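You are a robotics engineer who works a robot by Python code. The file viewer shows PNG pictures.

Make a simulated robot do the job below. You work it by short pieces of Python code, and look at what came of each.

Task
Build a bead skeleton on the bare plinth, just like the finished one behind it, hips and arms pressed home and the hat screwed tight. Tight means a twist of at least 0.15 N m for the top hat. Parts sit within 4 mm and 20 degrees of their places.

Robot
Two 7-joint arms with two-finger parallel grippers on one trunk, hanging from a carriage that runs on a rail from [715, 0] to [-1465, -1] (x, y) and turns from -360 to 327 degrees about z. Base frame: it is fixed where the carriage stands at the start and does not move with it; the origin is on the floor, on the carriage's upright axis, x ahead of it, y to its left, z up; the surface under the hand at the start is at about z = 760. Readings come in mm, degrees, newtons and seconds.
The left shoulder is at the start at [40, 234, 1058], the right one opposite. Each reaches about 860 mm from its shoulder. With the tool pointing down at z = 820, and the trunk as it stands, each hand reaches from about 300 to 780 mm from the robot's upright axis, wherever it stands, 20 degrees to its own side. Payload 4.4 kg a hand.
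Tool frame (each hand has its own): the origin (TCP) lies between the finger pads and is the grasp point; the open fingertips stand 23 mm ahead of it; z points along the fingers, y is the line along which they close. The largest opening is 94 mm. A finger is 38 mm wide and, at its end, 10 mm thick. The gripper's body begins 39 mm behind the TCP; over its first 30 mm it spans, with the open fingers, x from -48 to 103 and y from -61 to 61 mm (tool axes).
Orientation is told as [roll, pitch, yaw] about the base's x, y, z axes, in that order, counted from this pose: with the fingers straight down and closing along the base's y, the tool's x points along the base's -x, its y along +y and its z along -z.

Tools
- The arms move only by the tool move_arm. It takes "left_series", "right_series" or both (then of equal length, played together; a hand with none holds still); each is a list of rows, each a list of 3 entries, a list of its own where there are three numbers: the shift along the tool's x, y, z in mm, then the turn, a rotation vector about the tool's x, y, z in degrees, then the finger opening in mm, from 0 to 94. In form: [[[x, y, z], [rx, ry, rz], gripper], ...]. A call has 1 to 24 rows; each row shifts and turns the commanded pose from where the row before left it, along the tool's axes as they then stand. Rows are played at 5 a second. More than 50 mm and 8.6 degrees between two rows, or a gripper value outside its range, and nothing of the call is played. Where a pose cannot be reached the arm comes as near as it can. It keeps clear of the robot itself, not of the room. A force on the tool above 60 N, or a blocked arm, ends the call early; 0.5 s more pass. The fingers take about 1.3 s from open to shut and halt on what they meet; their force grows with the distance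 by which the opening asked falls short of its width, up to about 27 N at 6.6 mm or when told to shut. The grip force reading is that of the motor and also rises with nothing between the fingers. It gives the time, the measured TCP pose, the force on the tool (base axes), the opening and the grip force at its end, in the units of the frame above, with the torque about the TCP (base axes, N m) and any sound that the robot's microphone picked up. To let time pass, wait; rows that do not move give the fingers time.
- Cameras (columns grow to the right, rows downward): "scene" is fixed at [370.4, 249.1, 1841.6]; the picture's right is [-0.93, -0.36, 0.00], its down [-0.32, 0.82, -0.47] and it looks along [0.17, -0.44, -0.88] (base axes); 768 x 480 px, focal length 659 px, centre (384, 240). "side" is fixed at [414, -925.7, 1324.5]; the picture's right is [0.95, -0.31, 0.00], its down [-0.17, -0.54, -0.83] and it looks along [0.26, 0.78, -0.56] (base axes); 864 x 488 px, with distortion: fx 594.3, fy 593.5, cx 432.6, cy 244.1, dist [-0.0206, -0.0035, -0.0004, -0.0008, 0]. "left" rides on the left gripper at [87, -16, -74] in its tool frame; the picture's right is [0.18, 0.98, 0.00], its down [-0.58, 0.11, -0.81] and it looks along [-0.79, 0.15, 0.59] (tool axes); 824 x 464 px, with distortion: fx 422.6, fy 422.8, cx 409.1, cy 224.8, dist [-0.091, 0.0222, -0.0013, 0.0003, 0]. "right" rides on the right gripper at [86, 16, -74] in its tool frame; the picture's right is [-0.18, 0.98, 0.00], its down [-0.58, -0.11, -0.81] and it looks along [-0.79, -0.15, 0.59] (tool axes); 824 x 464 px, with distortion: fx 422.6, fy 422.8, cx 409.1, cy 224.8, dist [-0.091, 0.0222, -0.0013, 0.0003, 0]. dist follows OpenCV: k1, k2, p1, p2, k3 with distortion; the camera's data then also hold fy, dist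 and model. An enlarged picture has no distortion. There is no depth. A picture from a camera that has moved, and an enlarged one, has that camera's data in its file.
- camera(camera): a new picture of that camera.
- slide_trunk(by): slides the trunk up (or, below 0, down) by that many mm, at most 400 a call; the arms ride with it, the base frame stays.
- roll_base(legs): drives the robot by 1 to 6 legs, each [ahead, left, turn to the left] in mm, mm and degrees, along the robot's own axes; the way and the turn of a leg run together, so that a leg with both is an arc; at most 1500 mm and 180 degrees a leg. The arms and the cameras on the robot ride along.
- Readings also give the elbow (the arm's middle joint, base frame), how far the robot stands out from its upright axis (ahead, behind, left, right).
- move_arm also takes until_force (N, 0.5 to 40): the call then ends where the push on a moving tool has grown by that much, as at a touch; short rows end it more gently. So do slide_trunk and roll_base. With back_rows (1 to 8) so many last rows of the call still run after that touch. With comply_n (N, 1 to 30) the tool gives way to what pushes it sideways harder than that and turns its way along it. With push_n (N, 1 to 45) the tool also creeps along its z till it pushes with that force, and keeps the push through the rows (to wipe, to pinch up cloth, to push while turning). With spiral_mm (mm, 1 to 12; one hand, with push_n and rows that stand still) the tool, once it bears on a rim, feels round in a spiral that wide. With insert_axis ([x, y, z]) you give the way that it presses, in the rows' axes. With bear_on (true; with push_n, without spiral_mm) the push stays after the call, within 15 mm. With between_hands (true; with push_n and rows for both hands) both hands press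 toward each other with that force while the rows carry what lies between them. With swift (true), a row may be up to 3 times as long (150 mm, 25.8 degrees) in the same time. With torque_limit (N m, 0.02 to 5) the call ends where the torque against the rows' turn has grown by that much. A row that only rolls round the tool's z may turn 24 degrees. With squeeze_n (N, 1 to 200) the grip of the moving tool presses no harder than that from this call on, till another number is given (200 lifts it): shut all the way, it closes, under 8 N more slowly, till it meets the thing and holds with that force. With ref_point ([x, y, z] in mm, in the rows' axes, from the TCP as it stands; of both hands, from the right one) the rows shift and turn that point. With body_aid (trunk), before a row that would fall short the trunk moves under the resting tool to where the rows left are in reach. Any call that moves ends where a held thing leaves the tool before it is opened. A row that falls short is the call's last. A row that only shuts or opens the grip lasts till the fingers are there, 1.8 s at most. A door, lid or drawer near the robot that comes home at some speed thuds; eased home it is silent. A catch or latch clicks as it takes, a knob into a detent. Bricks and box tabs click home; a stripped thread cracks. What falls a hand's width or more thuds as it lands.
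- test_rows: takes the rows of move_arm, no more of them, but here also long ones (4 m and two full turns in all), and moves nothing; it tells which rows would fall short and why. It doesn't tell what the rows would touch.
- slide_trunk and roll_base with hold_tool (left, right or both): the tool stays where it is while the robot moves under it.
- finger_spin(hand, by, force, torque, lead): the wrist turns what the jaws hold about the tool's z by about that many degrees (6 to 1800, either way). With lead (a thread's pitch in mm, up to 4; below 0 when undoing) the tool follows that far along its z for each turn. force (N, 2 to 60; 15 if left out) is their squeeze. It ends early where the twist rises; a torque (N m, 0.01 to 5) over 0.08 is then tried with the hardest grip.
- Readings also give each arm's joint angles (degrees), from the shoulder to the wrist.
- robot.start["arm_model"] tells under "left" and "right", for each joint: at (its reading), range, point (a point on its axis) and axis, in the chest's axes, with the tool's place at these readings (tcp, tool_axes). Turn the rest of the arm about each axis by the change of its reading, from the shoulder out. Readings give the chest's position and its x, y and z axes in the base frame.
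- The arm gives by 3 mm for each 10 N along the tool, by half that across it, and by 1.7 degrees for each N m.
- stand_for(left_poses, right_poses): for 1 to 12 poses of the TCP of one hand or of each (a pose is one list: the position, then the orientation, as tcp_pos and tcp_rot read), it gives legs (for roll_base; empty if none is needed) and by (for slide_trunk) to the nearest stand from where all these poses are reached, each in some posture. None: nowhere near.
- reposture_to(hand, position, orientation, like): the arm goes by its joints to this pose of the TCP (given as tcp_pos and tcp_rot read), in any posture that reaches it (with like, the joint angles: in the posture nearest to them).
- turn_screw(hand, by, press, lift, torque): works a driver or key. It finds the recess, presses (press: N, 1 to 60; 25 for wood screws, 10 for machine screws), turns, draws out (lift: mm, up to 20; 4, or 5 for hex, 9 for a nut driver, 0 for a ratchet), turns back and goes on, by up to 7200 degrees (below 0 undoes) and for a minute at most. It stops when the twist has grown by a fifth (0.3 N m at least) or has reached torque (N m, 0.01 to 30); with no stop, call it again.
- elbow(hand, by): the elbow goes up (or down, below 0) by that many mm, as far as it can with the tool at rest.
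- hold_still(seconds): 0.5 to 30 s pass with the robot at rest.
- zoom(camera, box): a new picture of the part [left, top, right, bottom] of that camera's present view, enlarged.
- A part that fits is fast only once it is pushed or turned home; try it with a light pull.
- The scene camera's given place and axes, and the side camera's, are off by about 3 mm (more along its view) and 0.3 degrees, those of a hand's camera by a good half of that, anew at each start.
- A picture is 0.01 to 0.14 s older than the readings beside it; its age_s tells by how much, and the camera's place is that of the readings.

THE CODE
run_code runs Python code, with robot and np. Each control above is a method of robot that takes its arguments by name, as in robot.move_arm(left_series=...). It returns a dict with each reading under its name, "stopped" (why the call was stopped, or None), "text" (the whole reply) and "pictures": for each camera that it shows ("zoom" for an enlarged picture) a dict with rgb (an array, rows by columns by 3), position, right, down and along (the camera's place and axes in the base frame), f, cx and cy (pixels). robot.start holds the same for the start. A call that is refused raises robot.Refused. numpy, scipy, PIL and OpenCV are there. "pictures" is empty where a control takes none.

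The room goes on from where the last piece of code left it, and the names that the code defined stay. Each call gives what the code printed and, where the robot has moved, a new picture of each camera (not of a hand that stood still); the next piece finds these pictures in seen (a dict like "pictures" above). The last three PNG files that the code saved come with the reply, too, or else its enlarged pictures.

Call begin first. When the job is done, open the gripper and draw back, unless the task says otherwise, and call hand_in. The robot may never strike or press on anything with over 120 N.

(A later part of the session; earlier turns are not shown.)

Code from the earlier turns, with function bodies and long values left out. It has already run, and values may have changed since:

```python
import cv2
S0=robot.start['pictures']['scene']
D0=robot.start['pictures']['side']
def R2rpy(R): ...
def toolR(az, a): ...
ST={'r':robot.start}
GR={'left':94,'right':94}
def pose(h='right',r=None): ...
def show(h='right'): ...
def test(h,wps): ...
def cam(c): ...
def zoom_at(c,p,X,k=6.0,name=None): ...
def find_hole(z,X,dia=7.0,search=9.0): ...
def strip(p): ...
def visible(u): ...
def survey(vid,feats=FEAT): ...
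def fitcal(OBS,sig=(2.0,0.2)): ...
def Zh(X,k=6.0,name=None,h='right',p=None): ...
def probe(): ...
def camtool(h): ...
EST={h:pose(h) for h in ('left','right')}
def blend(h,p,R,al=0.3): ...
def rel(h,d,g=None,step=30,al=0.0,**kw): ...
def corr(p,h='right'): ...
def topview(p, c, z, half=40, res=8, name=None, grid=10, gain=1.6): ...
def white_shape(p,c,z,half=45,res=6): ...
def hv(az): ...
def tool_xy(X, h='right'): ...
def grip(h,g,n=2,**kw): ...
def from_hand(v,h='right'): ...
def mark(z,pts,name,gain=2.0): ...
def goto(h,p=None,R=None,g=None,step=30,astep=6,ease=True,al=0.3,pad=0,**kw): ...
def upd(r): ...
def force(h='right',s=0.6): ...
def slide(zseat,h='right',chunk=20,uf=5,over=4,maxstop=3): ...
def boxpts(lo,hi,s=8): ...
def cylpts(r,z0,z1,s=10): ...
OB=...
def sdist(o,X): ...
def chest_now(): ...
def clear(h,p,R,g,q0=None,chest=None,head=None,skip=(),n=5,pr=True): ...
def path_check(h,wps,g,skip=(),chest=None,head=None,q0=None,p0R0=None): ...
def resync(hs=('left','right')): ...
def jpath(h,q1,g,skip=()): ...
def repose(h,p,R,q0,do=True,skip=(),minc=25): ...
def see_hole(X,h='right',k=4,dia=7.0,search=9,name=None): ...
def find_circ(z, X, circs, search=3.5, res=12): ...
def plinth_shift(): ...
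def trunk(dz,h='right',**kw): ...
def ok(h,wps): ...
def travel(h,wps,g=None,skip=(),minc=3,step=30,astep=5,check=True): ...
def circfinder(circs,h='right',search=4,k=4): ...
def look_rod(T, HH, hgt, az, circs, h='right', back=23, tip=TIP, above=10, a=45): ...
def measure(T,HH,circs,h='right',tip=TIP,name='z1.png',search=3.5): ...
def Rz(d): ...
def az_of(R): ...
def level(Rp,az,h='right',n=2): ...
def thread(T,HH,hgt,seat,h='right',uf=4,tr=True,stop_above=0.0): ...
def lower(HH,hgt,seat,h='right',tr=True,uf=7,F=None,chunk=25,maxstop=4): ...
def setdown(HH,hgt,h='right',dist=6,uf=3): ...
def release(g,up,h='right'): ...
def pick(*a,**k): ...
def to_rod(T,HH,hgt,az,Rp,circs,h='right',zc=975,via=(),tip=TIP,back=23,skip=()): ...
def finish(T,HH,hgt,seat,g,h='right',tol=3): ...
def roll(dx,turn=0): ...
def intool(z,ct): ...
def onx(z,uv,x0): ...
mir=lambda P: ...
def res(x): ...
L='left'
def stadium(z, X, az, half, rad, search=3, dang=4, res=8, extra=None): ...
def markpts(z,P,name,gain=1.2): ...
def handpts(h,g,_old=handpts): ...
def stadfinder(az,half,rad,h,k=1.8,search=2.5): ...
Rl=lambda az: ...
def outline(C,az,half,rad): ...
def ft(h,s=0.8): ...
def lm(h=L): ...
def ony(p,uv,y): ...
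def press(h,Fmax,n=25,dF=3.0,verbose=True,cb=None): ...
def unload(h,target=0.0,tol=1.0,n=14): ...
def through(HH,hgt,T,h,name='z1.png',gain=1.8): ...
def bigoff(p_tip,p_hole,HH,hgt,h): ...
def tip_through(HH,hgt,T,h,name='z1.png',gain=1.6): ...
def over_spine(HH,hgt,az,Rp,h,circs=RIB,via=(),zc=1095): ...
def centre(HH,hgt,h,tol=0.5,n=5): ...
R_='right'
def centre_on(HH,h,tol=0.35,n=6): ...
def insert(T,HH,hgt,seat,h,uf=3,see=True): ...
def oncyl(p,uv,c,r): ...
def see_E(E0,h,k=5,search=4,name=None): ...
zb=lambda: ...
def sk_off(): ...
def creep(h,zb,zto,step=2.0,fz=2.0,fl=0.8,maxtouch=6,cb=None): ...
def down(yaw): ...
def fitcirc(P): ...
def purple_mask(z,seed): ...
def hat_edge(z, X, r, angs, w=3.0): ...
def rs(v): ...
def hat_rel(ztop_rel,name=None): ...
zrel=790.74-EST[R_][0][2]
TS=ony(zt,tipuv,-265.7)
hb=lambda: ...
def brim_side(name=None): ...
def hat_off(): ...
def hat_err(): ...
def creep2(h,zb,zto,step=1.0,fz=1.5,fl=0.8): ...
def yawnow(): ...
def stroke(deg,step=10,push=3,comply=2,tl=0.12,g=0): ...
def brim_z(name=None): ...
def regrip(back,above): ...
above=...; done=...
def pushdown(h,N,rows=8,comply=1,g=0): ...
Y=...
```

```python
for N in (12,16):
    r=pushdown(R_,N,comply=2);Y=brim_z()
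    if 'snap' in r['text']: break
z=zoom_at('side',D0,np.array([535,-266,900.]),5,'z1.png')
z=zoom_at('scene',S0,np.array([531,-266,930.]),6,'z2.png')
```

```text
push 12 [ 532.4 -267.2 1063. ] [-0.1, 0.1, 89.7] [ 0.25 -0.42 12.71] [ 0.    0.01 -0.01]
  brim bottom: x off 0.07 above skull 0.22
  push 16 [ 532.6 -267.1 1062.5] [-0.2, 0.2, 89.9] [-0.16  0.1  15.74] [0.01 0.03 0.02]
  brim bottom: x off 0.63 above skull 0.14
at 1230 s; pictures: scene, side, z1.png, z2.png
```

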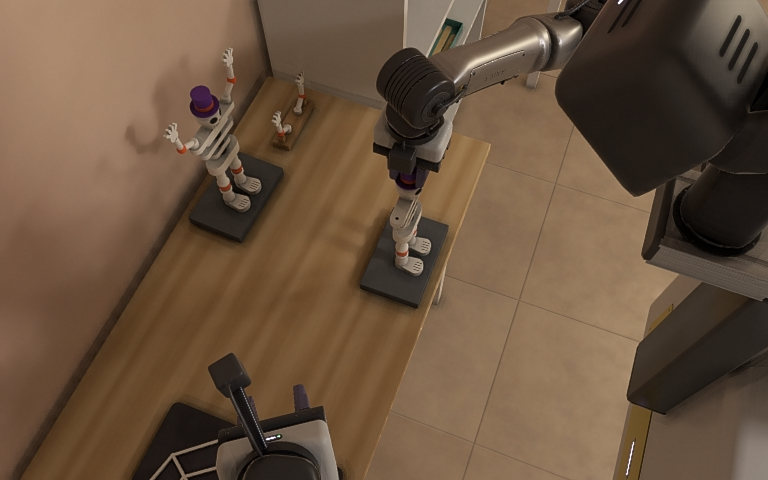

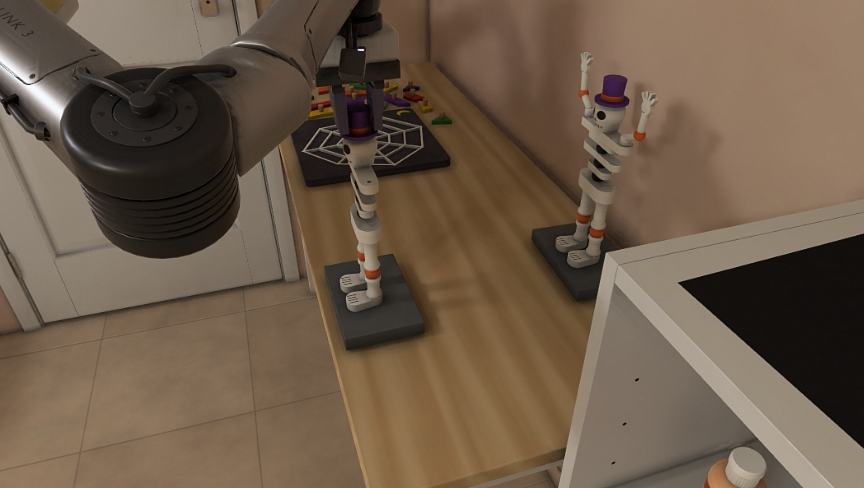

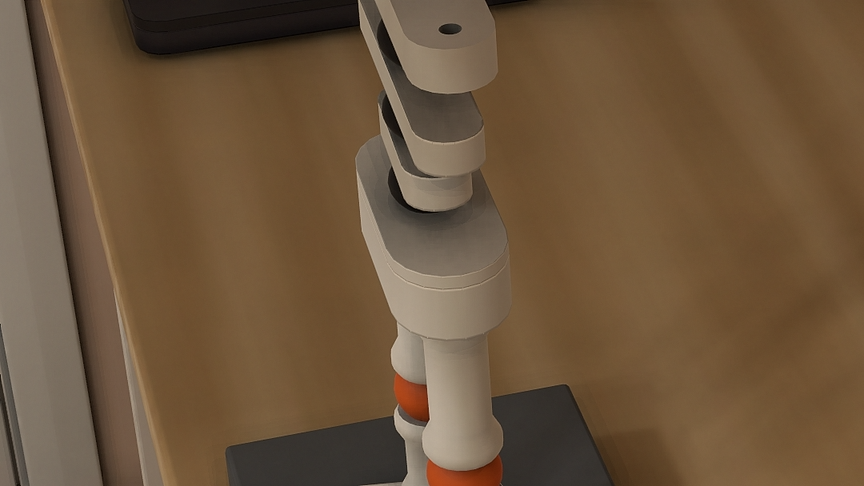

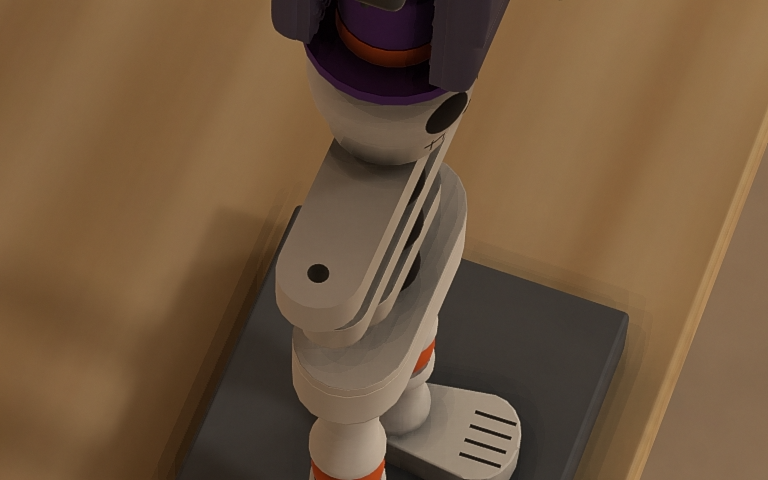

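```python
def sideshot(X=(531.8,-265.6,900.),k=6,name=None): return zoom_at('side',D0,np.array(X),k,name)
def shift_of(a,b,box):
    x0,y0,x1,y1=box;A=a['rgb'][y0:y1,x0:x1].astype(np.float32).mean(2);B=b['rgb'][y0:y1,x0:x1].astype(np.float32).mean(2)
    A=cv2.GaussianBlur(A,(0,0),1.2);B=cv2.GaussianBlur(B,(0,0),1.2);M=np.eye(2,3,dtype=np.float32)
    try: _,M=cv2.findTransformECC(A,B,M,cv2.MOTION_TRANSLATION,(3,60,1e-5))
    except Exception as e: return np.array([np.nan,np.nan])
    return M[:,2]
s0=sideshot(name='z1.png');pxmm=s0['f']/np.linalg.norm(np.array([535,-266,900])-s0['position']);print(pxmm)
hipbox=(370,250,540,370)
F,Tq=ft(R_)
for i in range(16):
    dz=1.2 if F[2]>5 else 0.5
    r=trunk(dz,R_);F,Tq=ft(R_,0.6);s1=sideshot();sh=shift_of(s0,s1,hipbox)/pxmm
    print(round(EST[R_][0][2],1),F,'hips moved (right, down) mm',sh.round(2))
    if F[2]<-4 or sh[1]<-1.2: break
sideshot(name='z2.png');
```

```text
4.487788666259737
1063.8 [-0.01 -0.1  11.57] hips moved (right, down) mm [-0.01 -0.04]
1065.0 [ 0.4  -0.8   9.26] hips moved (right, down) mm [-0.02 -0.04]
1066.2 [ 0.7  -0.59  7.07] hips moved (right, down) mm [-0.03 -0.05]
1067.4 [ 0.8  -0.81  4.87] hips moved (right, down) mm [-0.06 -0.05]
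1067.9 [ 0.46 -1.3   2.66] hips moved (right, down) mm [-0.06 -0.15]
1068.4 [ 0.49 -0.93  3.7 ] hips moved (right, down) mm [-0.07 -0.16]
1068.9 [ 1.3  -0.26 -0.05] hips moved (right, down) mm [-0.15 -0.08]
1069.4 [1.18 0.04 0.01] hips moved (right, down) mm [-0.15 -0.08]
1069.9 [ 0.61 -0.08 -0.19] hips moved (right, down) mm [-0.13 -0.39]
1070.4 [ 0.94 -0.21 -0.29] hips moved (right, down) mm [-0.19 -0.44]
1070.9 [0.02 0.08 0.02] hips moved (right, down) mm [-0.19 -0.97]
1071.4 [ 0.17  0.11 -0.14] hips moved (right, down) mm [-0.19 -1.3 ]
at 1247 s; pictures: scene, left, side, z1.png, z2.png
```

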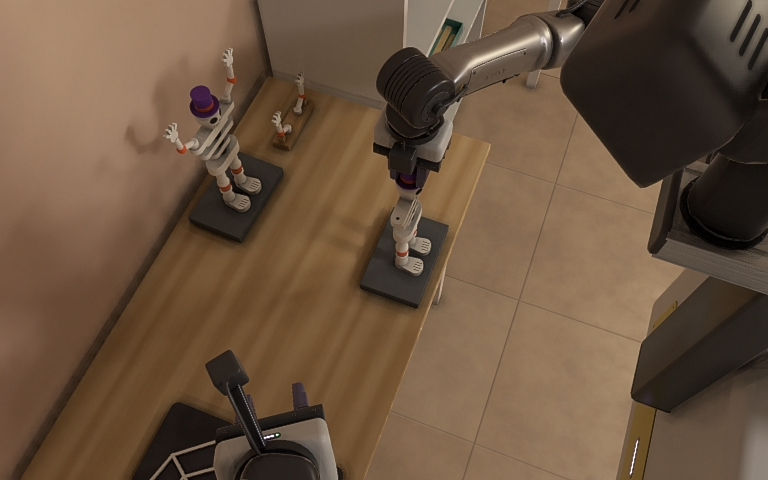

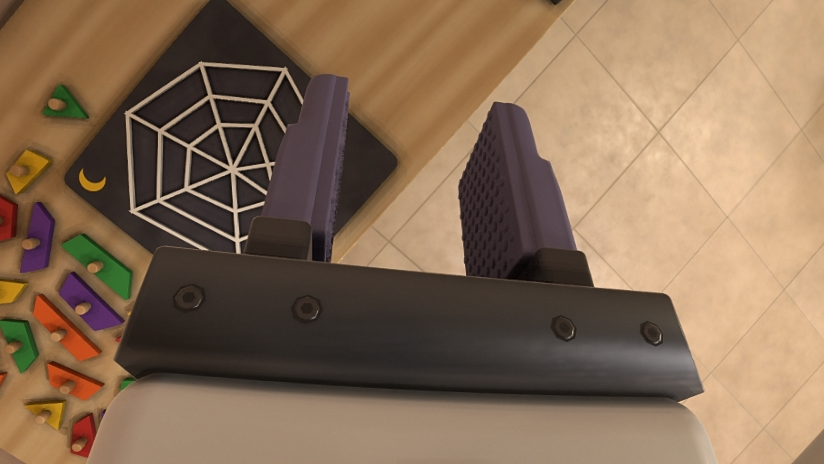

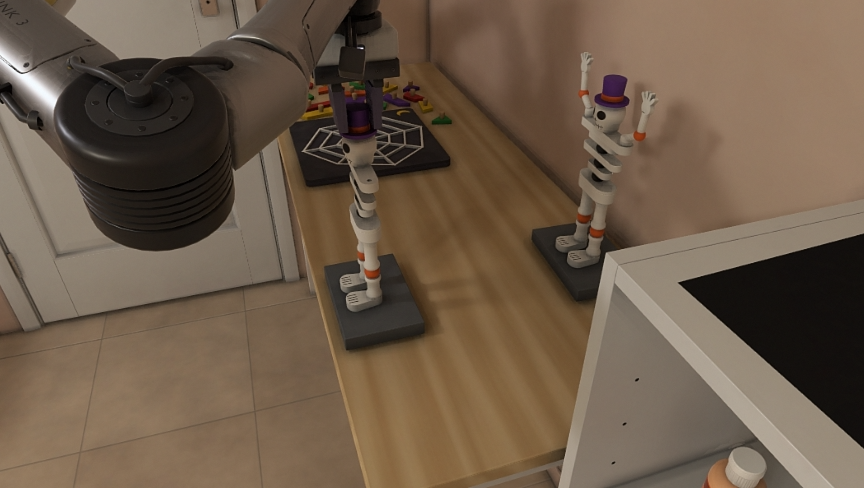

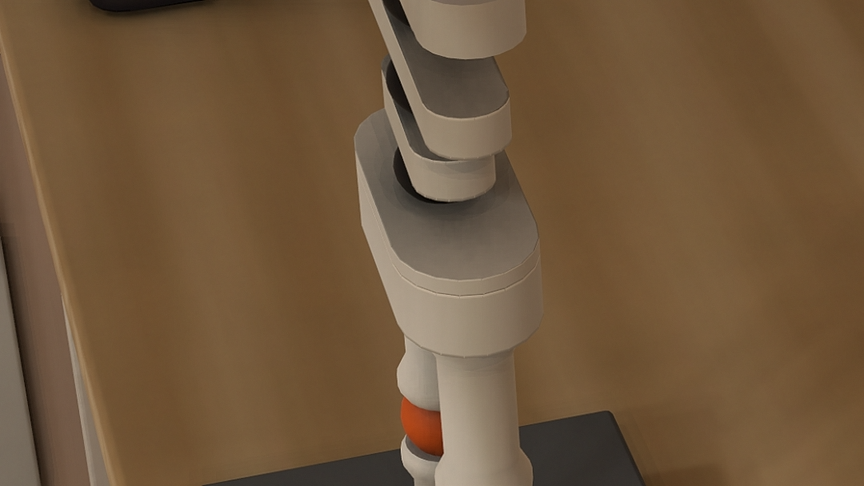

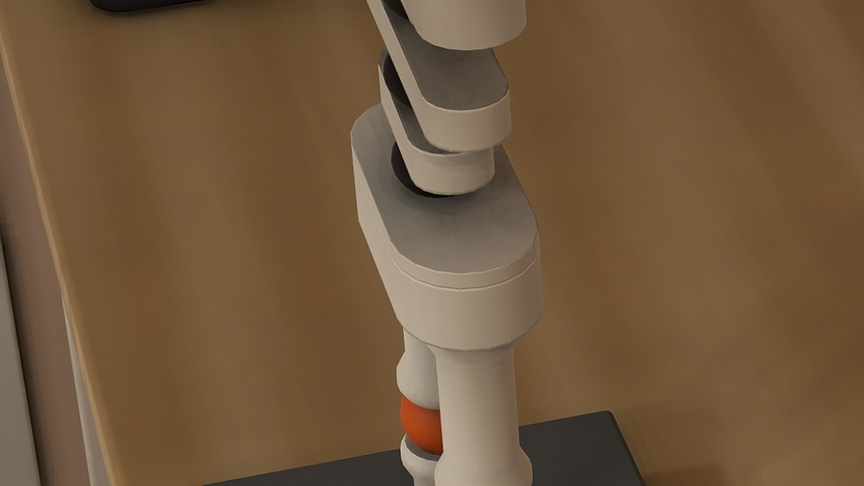

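```python
print(hat_rel(zrel))
Y=brim_z()
for i in range(14):
    r=trunk(-0.8,R_);F,Tq=ft(R_,0.6);s1=sideshot();sh=shift_of(s0,s1,hipbox)/pxmm
    print(round(EST[R_][0][2],1),F,Tq,'hips moved (right, down) mm',sh.round(2))
    if F[2]>10 or 'snap' in r['text']: break
Y=brim_z()
```

```text
hat off tool axis [0.8  5.15] r 15.07 15
[0.8  5.15]
  brim bottom: x off -3.72 above skull 7.09
1070.6 [ 0.18 -0.12 -0.21] [-0.02 -0.13  0.  ] hips moved (right, down) mm [-0.2  -1.33]
1069.8 [0.13 0.14 0.09] [-0.05 -0.06 -0.04] hips moved (right, down) mm [-0.18 -0.22]
1069.0 [ 0.64 -0.13  0.06] [ 0.06 -0.08 -0.03] hips moved (right, down) mm [-0.18 -0.11]
1068.2 [ 0.4  -0.17  2.77] [ 0.03 -0.06  0.02] hips moved (right, down) mm [-0.18 -0.09]
1067.4 [-0.12 -0.48  2.75] [ 0.05 -0.02 -0.02] hips moved (right, down) mm [-0.19 -0.09]
1066.6 [ 0.27 -1.11  5.3 ] [-0.01 -0.06  0.03] hips moved (right, down) mm [-0.19 -0.07]
1065.8 [-0.63 -0.25  7.67] [ 0.06  0.06 -0.01] hips moved (right, down) mm [-0.07 -0.1 ]
1065.0 [-0.19 -0.79  8.89] [0.08 0.05 0.02] hips moved (right, down) mm [-0.09 -0.08]
1064.2 [-0.23 -1.02  9.15] [-0.02  0.05  0.03] hips moved (right, down) mm [-0.1  -0.06]
1063.4 [-0.41 -0.86 11.54] [-0.05  0.06  0.03] hips moved (right, down) mm [-0.02 -0.12]
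  brim bottom: x off 0.47 above skull 0.3
at 1260 s; pictures: scene, left, side, 1994_zoom.png, 1997_zoom.png, 1998_zoom.png
```

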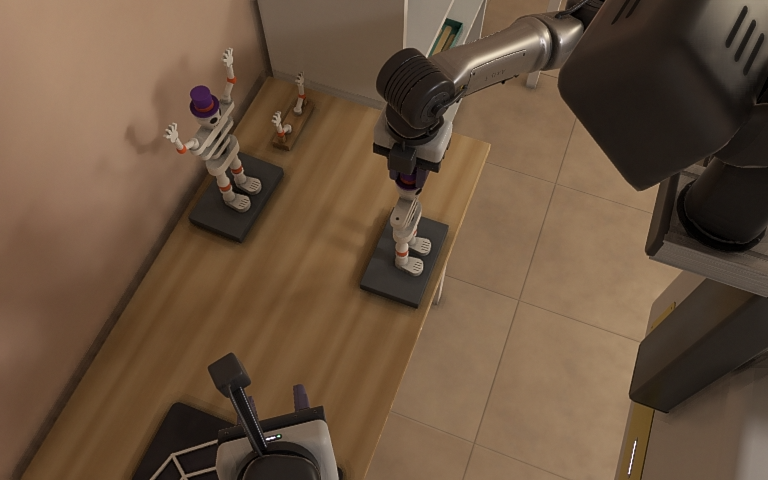

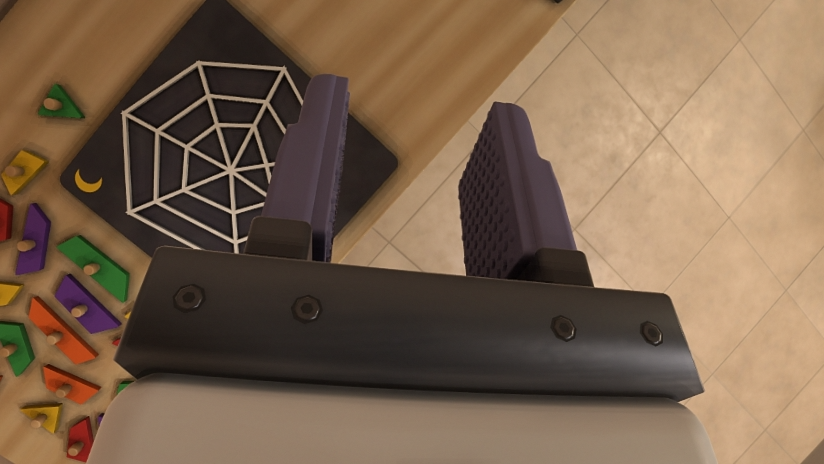

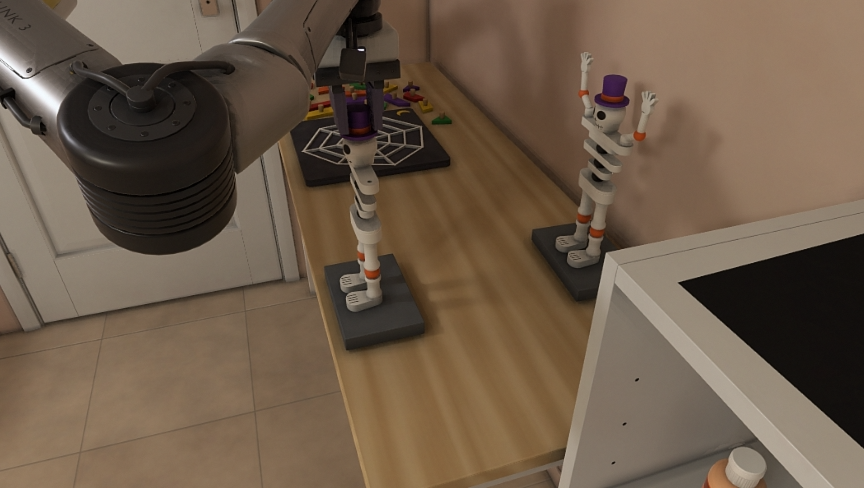

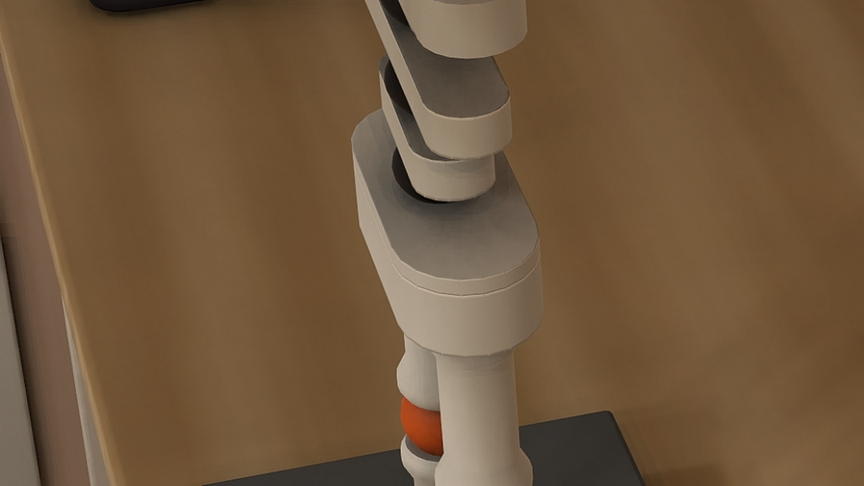

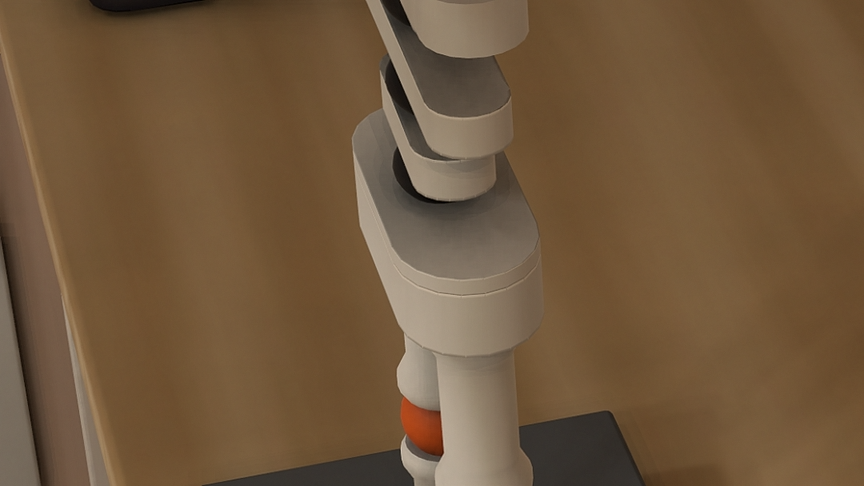

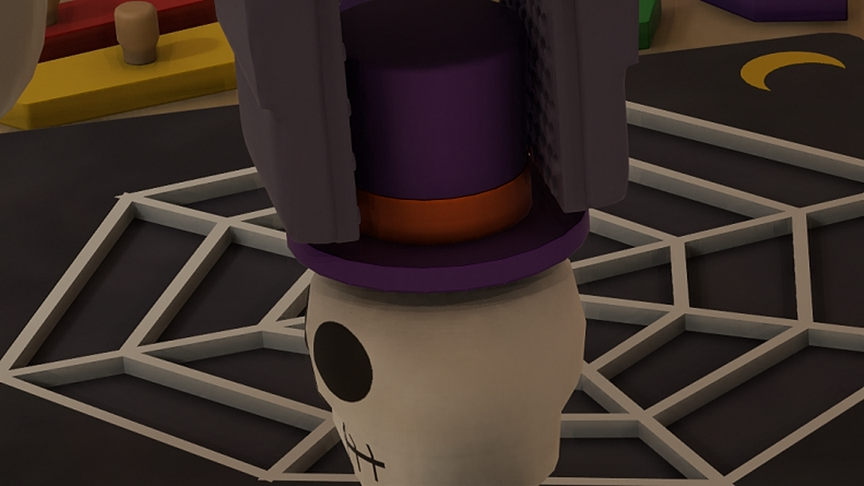

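```python
for i in range(8):
    r=trunk(1.2,R_);F,Tq=ft(R_,0.5)
    if F[2]<2.5: break
print(F,EST[R_][0])
def regrip(back,above):
    grip(R_,42,3)
    n=int(np.ceil(back/22));upd(robot.move_arm(right_series=[[[0,0,-0.9],[0,0,0],42]]+[[[0,0,0],[0,0,-back/n],42]]*n+[[[0,0,0],[0,0,0],42]]*2));resync([R_])
    yw=yawnow()
    if np.hypot(*ST['r']['right_tcp_rot'][:2])>0.35: goto(R_,None,toolR(yw,90),pad=1,al=0.0)
    dz=1029.3+above+33.3-EST[R_][0][2]
    if abs(dz)>1.2: trunk(np.clip(dz,-3,3),R_,until_force=3)
    for i in range(4):
        d=hat_rel(zrel);t=Rz(-yw)[:2,:2]@d-np.array([-2.7,0.45]);print('   in tool',t.round(2))
        if abs(t[1])<0.35: break
        m=Rz(yw)[:2,:2]@np.array([0,0.7*t[1]]);rel(R_,(m[0],m[1],0),pad=1)
    r=upd(robot.move_arm(right_series=[[[0,0,0],[0,0,0],0]]*4,squeeze_n=4))
    r=upd(robot.move_arm(right_series=[[[0,0,0],[0,0,0],0]]*3,squeeze_n=200));GR[R_]=0
    F,Tq=ft(R_,0.6);print('  regripped',pose(R_)[0],F,Tq,ST['r']['right_finger_gap'],ST['r']['right_grasp_force'])
regrip(270,0.9)
Y=brim_z('z1.png');print(hat_err())
```

```text
[ 0.53 -0.51  2.48] [ 532.6 -267.1 1068.2]
  hat off tool axis [ 3.49 -0.52] r 15.46 22
   in tool [-0.78  0.07]
  regripped [ 530.8 -266.2 1063.5] [0.07 0.08 0.36] [ 0.03  0.02 -0.01] 29.3 25.5
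  brim bottom: x off -0.34 above skull 0.3
  axis off hat [0.68 0.74] 23.6
  brim: across view -0.25 along view -1.55 21 0.11
   need 0.39 0.74
[0.39 0.74]
at 1272 s; pictures: scene, right, left, side, z1.png
```

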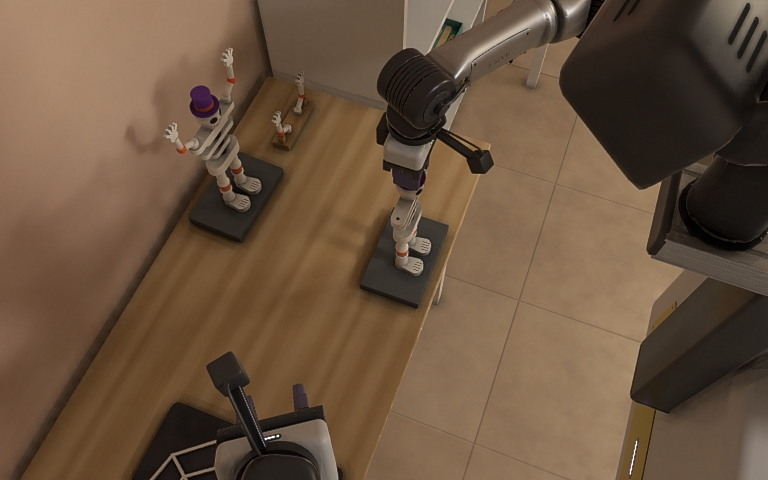

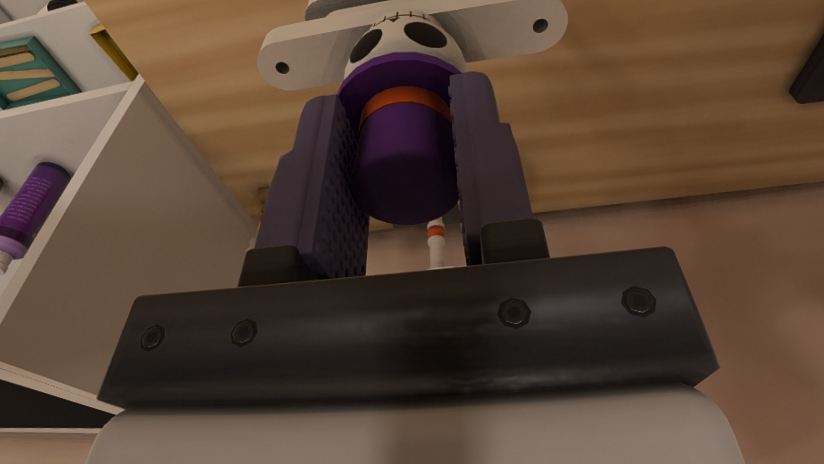

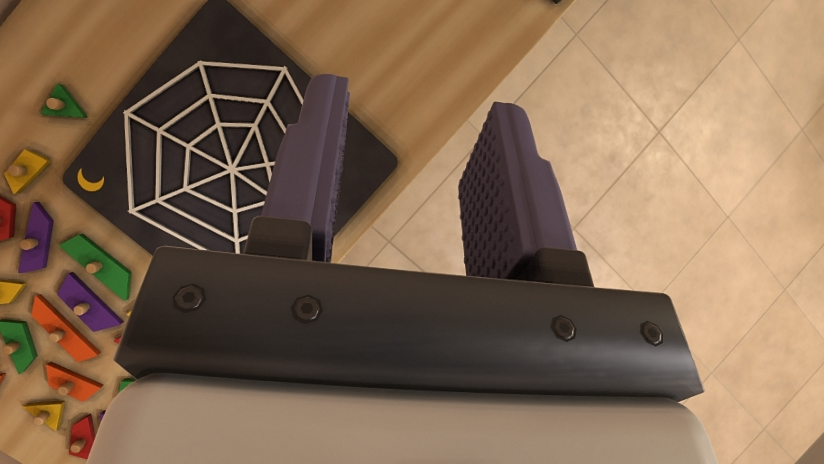

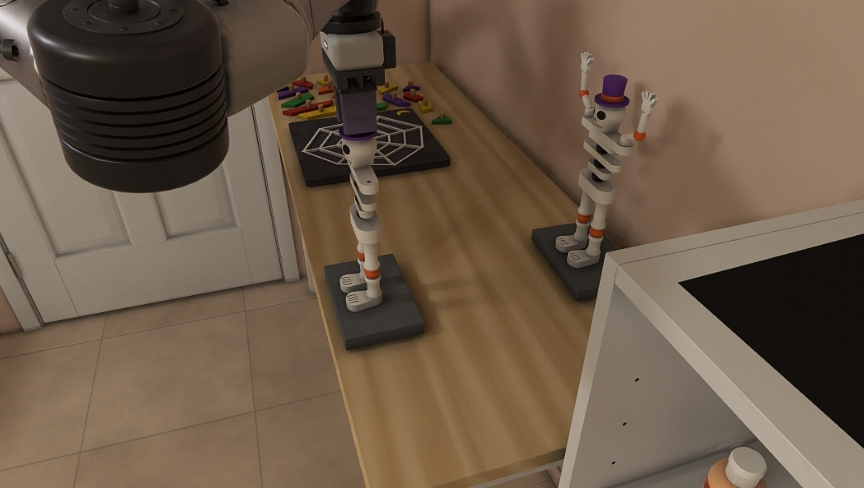

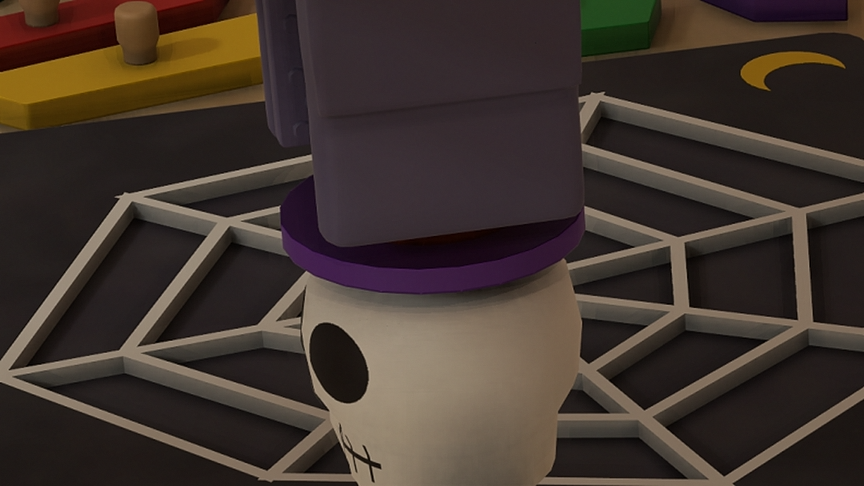

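```python
def bar_scene():
    E0=np.array([531.,-216.5,992.]);z=zoom_at('scene',S0,E0,8,None);Y,sc=find_circ(z,E0,[(2.8,0,1)],10);return Y[:2].round(2),round(sc,1)
print(bar_scene())
for k in range(6):
    r=stroke(45,step=5,tl=0.08);Y=brim_z('z1.png');print(bar_scene())
    if r['stopped']: break
```

```text
(array([ 530.08, -216.08]), 23.8)
  yaw 135.1 [ 531.2 -266.4 1063.4] [0.1, 0.0] [0.09 0.2  3.37] [-0.01  0.02  0.01] j7 -73.7
  brim bottom: x off -0.02 above skull -0.16
(array([ 530.92, -216.67]), 23.5)
  yaw 90.1 [ 531.1 -266.1 1063.3] [0.2, -0.1] [0.52 0.5  3.12] [-0.01 -0.01  0.03] j7 -28.9
  brim bottom: x off -0.69 above skull -0.28
(array([ 530.58, -216.75]), 23.2)
  yaw 44.9 [ 531.1 -266.1 1063.1] [0.2, 0.0] [0.04 0.21 2.71] [0.05 0.08 0.05] j7 16.0
  brim bottom: x off -1.41 above skull -0.31
(array([ 530.08, -216.58]), 23.5)
  yaw -0.0 [ 531.6 -265.4 1062.9] [-0.1, 0.2] [-0.04  0.55  3.12] [0.05 0.   0.03] j7 60.3
  brim bottom: x off -1.6 above skull -0.43
(array([ 530.  , -216.58]), 23.7)
  yaw -44.7 [ 531.3 -265.5 1062.8] [-0.4, 0.2] [ 0.29 -0.06  2.92] [ 0.1  -0.09  0.02] j7 104.6
  brim bottom: x off -1.82 above skull -0.28
(array([ 529.92, -216.17]), 23.4)
  yaw -89.8 [ 531.5 -265.1 1062.7] [-0.5, 0.1] [ 0.39 -0.96  3.58] [-0.01 -0.04  0.02] j7 149.3
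  brim bottom: x off -1.27 above skull -0.11
(array([ 530.42, -215.67]), 23.2)
at 1290 s; pictures: scene, right, side, z1.png
```

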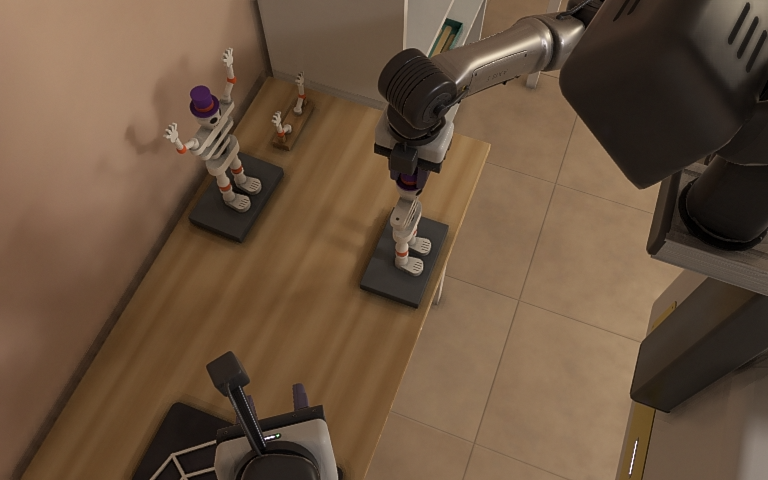

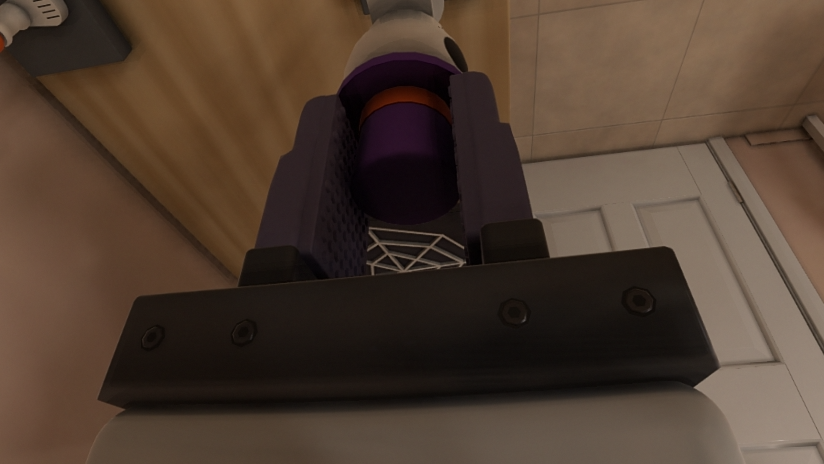

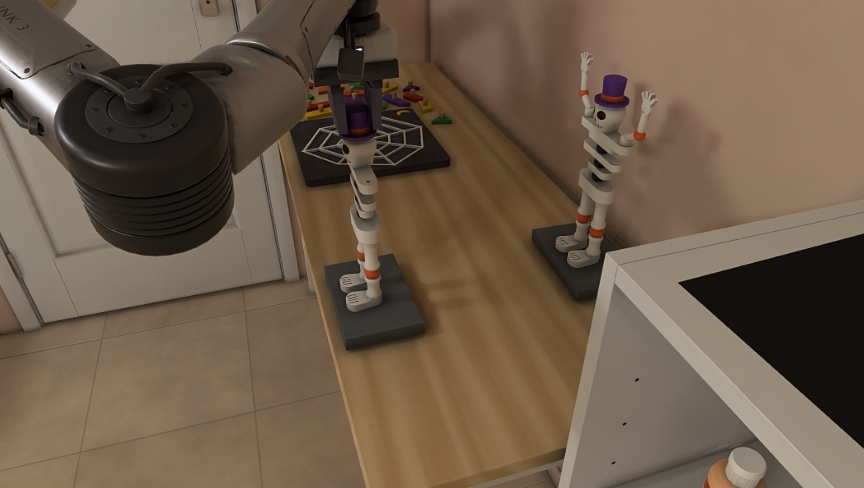

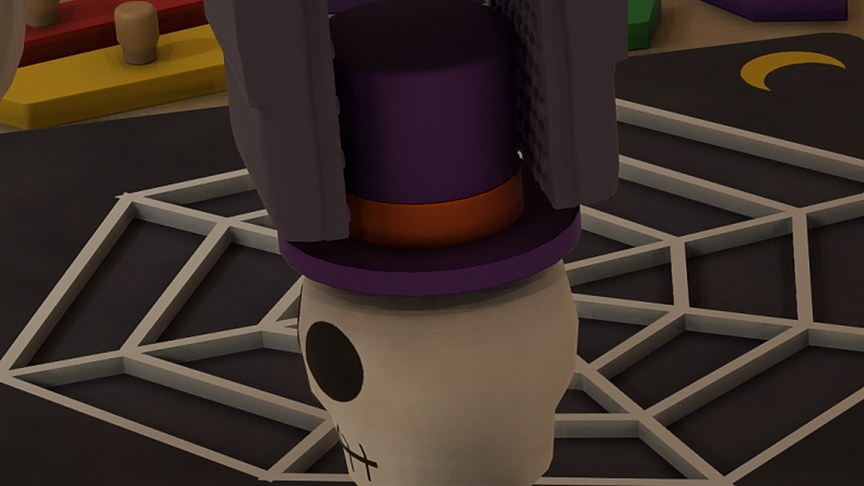

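```python
regrip(270,0.4)
print(bar_scene())
for k in range(9):
    r=stroke(30,step=5,tl=0.08);Y=brim_z('z1.png');print(bar_scene())
    if r['stopped']: break
```

```text
!! heard: snap
  hat off tool axis [ 3.15 -0.02] r 15.31 27
   in tool [-0.45 -0.41]
  hat off tool axis [ 4.54 -1.08] r 15.58 15
   in tool [-1.83  0.65]
  hat off tool axis [ 4.5  -0.38] r 15.54 16
   in tool [-1.79 -0.05]
  regripped [ 530.9 -265.7 1063.2] [ 0.3  -0.09  0.69] [0.03 0.01 0.01] 29.0 24.9
(array([ 531.08, -216.83]), 23.6)
  yaw 150.2 [ 531.1 -265.3 1063.1] [0.1, -0.1] [-0.84  0.27  2.98] [-0.02  0.02  0.05] j7 -88.7
  brim bottom: x off 0.08 above skull 0.2
(array([ 535.42, -217.08]), 23.2)
  !! heard: pop
  yaw 120.4 [ 530.4 -265.1 1061. ] [-0.1, -0.2] [-0.58 -0.05  2.64] [0.01 0.01 0.05] j7 -59.0
  brim bottom: x off 0.32 above skull -0.94
(array([ 528.42, -206.5 ]), 5.1)
STOPPED: stopped in row 5 (right hand): the torque grew by the amount asked; the commanded pose is now t
  yaw 101.3 [ 530.2 -265.  1061. ] [0.1, -0.3] [0.56 0.31 0.79] [0.01 0.02 0.01] j7 -40.2
  brim bottom: x off -0.13 above skull -0.94
(array([ 535.67, -211.  ]), 5.1)
at 1309 s; pictures: scene, right, side, z1.png
```

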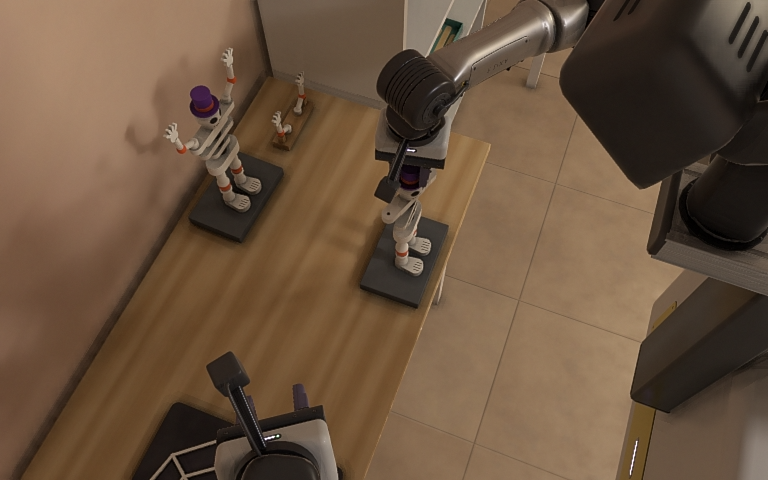

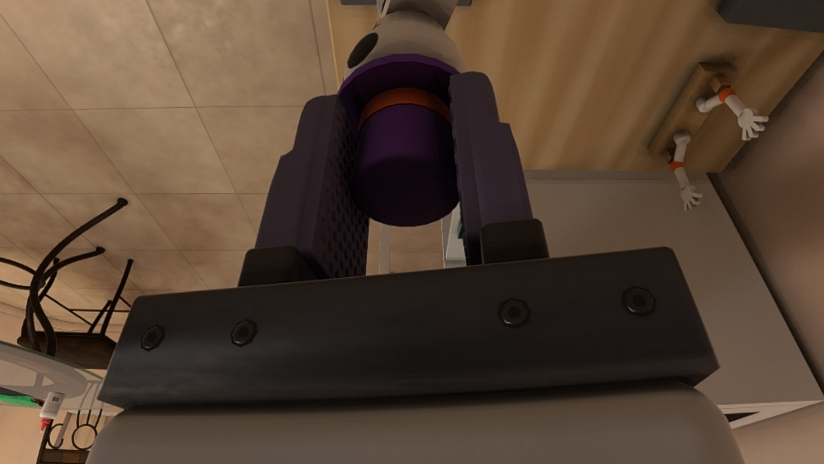

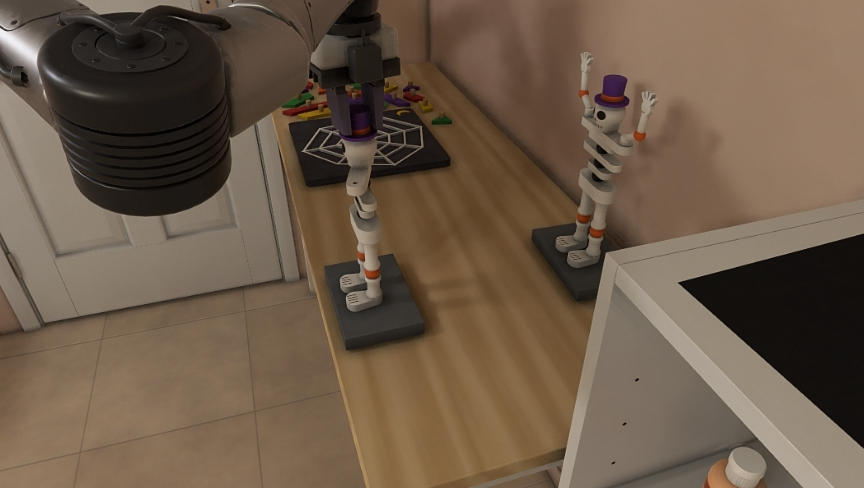

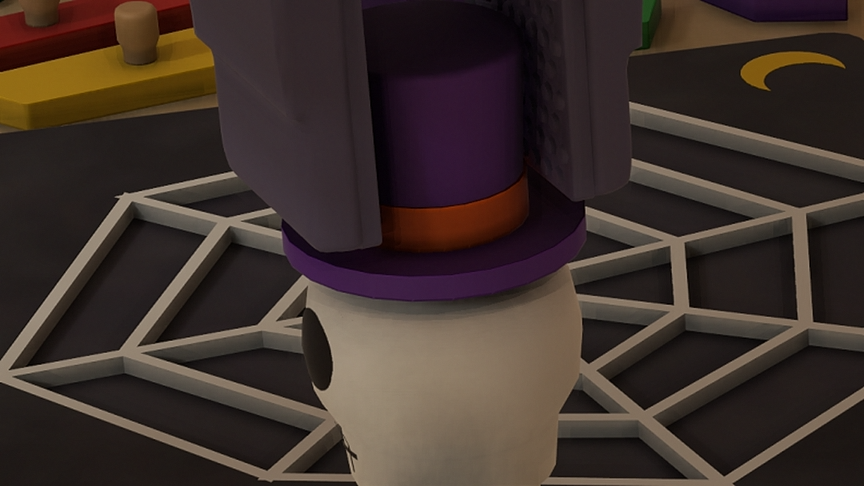

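```python
z1=zoom_at('scene',S0,np.array([531,-266,960.]),5,'z1.png')
z2=zoom_at('side',D0,np.array([535,-266,960.]),5,'z2.png')
def bar_angle(a0=70,z=None):
    z=zoom_at('scene',S0,np.array([531,-240,992.]),7,None);best=None
    for a in range(a0-30,a0+31,6):
        E0=np.r_[np.array([531.,-266.5])+50*hv(a)[:2],992];Y,sc=find_circ(z,E0,[(2.8,0,1)],4)
        if best is None or sc>best[1]: best=(Y,sc)
    Y=best[0];a=np.degrees(np.arctan2(Y[1]+266.5,Y[0]-531));print('  bar at',round(a,1),Y[:2].round(1),round(best[1],1));return a
bar_angle()
print(oncyl(zoom_at('side',D0,np.array([535,-266,1030.]),8,None),(316,349),TS,20.5))
```

```text
bar at 72.2 [ 546.2 -219.2] 23.0
(array([ 514.9, -269. , 1016.6]), np.float64(189.4))
at 1309 s; pictures: z1.png, z2.png
```

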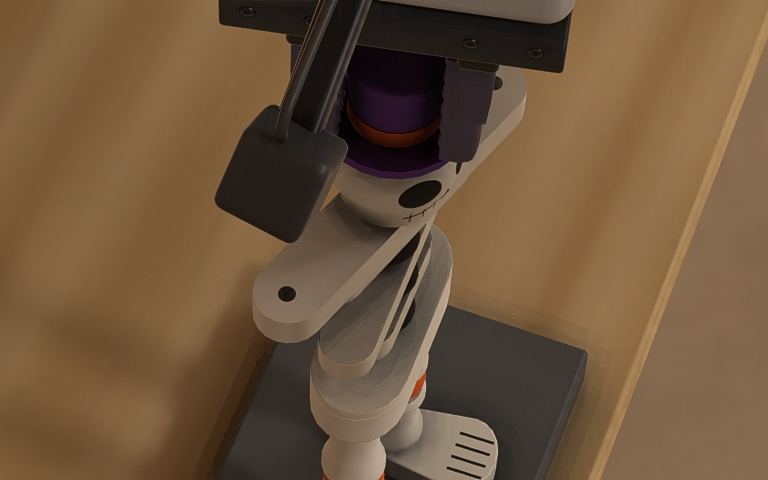

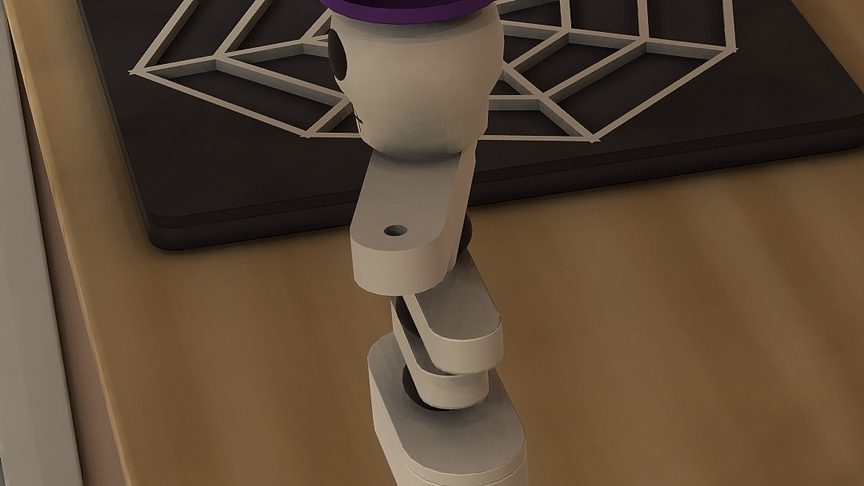

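```python
resync();show(L);show(R_)
OB['head']=('c',[531.5,-265.7],24,1063);OB['skel']=('b',[505,-330,783],[558,-203,993])
for a in (10,20,30):
    wps=[((560,0,1080),toolR(-80,(45+a)/2)),((535,-130,1000),toolR(-90,a)),((535,-205,995),toolR(-90,a))]
    print(a,test(L,wps));path_check(L,wps,56,skip=('skel',))
```

```text
left t 1308.8 pos [523.1, 151.2, 1202.5] rot [0.2, 45.2, 125.2] F [-0.4, 1.7, 0.0] T [0.03, 0.02, 0.02] gap 39.7 gf 0.0 q [69.7, 58.0, -57.0, 136.8, -102.4, 66.2, 22.5] elb [353.0, 535.0, 1215.2]
right t 1308.8 pos [530.2, -265.0, 1061.0] rot [0.1, -0.3, -78.7] F [0.6, 0.2, 0.1] T [0.01, 0.02, 0.01] gap 29.0 gf 25.0 q [63.1, 56.7, -65.8, 122.0, -101.9, 98.7, -40.2] elb [347.8, -530.8, 1177.4]
10 every row is in reach
  [ 560.    0. 1080.] q [  55.   37.  -67.  117. -103.   40.  -13.] err 0.0 [(208, 'fing-head'), (231, 'fing-spine'), (251, 'elbow-web'), (263, 'body-head'), (265, 'elbow-table')]
  [ 535. -130. 1000.] q [ 40.  18. -66.  98. -84.  30. -52.] err 0.0 [(88, 'fing-head'), (108, 'fing-spine'), (145, 'body-head'), (161, 'elbow-web'), (164, 'cam-head')]
  [ 535. -205.  995.] q [ 42.   7. -69.  89. -89.  27. -50.] err 0.0 [(19, 'fing-head'), (38, 'fing-spine'), (70, 'body-head'), (90, 'body-spine'), (91, 'cam-head')]
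20 every row is in reach
  [ 560.    0. 1080.] q [  57.   36.  -68.  117. -105.   45.  -10.] err 0.0 [(207, 'fing-head'), (230, 'fing-spine'), (258, 'elbow-web'), (260, 'body-head'), (272, 'elbow-table')]
  [ 535. -130. 1000.] q [ 48.  19. -73. 100. -98.  32. -33.] err 0.0 [(86, 'fing-head'), (106, 'fing-spine'), (139, 'body-head'), (147, 'cam-head'), (159, 'body-spine')]
  [ 535. -205.  995.] q [  48.    8.  -75.   91. -103.   31.  -30.] err 0.0 [(17, 'fing-head'), (36, 'fing-spine'), (64, 'body-head'), (78, 'cam-head'), (84, 'body-spine')]
30 every row is in reach
  [ 560.    0. 1080.] q [  59.   35.  -69.  117. -106.   50.   -7.] err 0.0 [(207, 'fing-head'), (229, 'fing-spine'), (256, 'body-head'), (265, 'elbow-web'), (271, 'cam-head')]
  [ 535. -130. 1000.] q [  52.   18.  -75.  102. -107.   40.  -21.] err 0.0 [(85, 'fing-head'), (105, 'fing-spine'), (130, 'cam-head'), (132, 'body-head'), (152, 'body-spine')]
  [ 535. -205.  995.] q [  53.    7.  -77.   92. -111.   39.  -19.] err 0.0 [(16, 'fing-head'), (35, 'fing-spine'), (57, 'body-head'), (65, 'cam-head'), (77, 'body-spine')]
at 1309 s; pictures: scene, side
```

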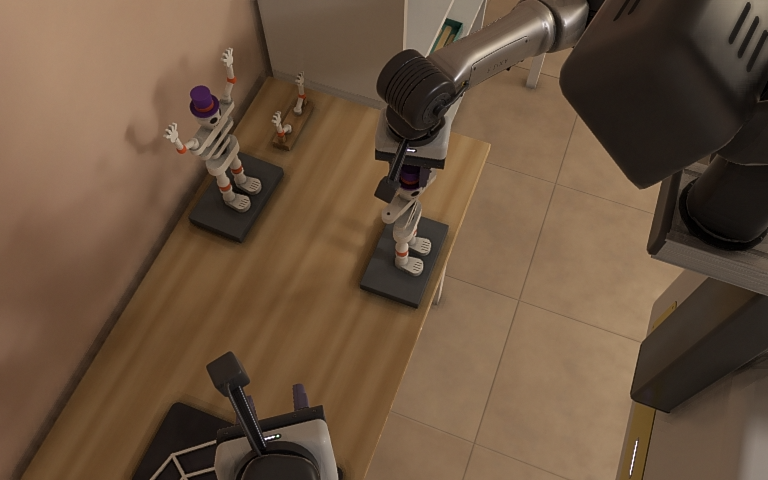

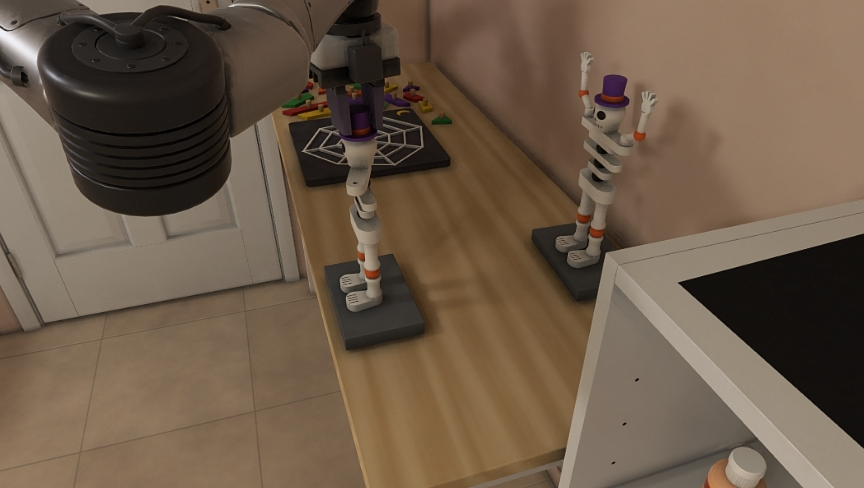

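```python
def regrip2(turn):
    grip(R_,42,3)
    n=int(np.ceil(abs(turn)/22));upd(robot.move_arm(right_series=[[[0,0,-0.5],[0,0,0],42]]+[[[0,0,0],[0,0,turn/n],42]]*n+[[[0,0,0],[0,0,0],42]]*2));resync([R_])
    yw=yawnow()
    if np.hypot(*ST['r']['right_tcp_rot'][:2])>0.35: goto(R_,None,toolR(yw,90),pad=1,al=0.0)
    for i in range(4):
        d=hat_rel(zrel);t=Rz(-yw)[:2,:2]@d-np.array([-2.7,0.45]);print('   in tool',t.round(2))
        if abs(t[1])<0.35: break
        m=Rz(yw)[:2,:2]@np.array([0,0.7*t[1]]);rel(R_,(m[0],m[1],0),pad=1)
def softgrip(h,g=0):
    upd(robot.move_arm(**{h+'_series':[[[0,0,0],[0,0,0],g]]*4},squeeze_n=4))
    upd(robot.move_arm(**{h+'_series':[[[0,0,0],[0,0,0],g]]*3},squeeze_n=200));GR[h]=g
    F,Tq=ft(h,0.6);print('  gripped',pose(h)[0],F,Tq,ST['r'][h+'_finger_gap'],ST['r'][h+'_grasp_force'])
regrip2(91);show(R_);brim_z()
wps=[((560,0,1080),toolR(-80,30)),((538,-150,997),toolR(-90,15))]
travel(L,wps,g=60,skip=('skel',),step=22)
show(L)
E1=np.array([546.2,-219.2,992.]);z=Zh(E1,2.5,'z1.png',L);print(find_circ(z,E1,[(2.8,0,1)],5))
bar_angle()
```

```text
hat off tool axis [-2.72 -0.68] r 15.47 33
   in tool [-0.09 -0.63]
  hat off tool axis [-1.69 -0.76] r 15.31 33
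   in tool [ 0.91 -0.89]
  hat off tool axis [-1.54 -0.76] r 15.28 33
   in tool [ 1.05 -0.92]
  hat off tool axis [-1.88  0.25] r 15.3 33
   in tool [0.89 0.14]
right t 1313.3 pos [531.1, -266.0, 1062.9] rot [0.2, 0.0, -169.4] F [0.7, -0.3, -0.4] T [0.01, 0.0, -0.01] gap 42.5 gf 0.0 q [58.2, 55.4, -59.4, 122.0, -103.3, 102.2, 49.6] elb [346.6, -529.7, 1161.3]
  brim bottom: x off 0.03 above skull -0.89
  clear [(68, 'fing-head'), (87, 'fing-spine'), (122, 'body-head'), (136, 'cam-head')]
left t 1318.1 pos [537.0, -149.4, 996.9] rot [0.0, 74.9, 89.7] F [1.3, 0.3, -0.7] T [-0.03, 0.04, -0.03] gap 59.5 gf 0.0 q [45.6, 15.9, -72.0, 96.3, -90.6, 28.7, -42.9] elb [410.0, 307.6, 1024.2]
(array([ 548.03, -215.87,  992.  ]), 20.620616912841797)
  bar at 72.1 [ 546.3 -219.1] 22.4
at 1318 s; pictures: scene, right, left, side, z1.png
```

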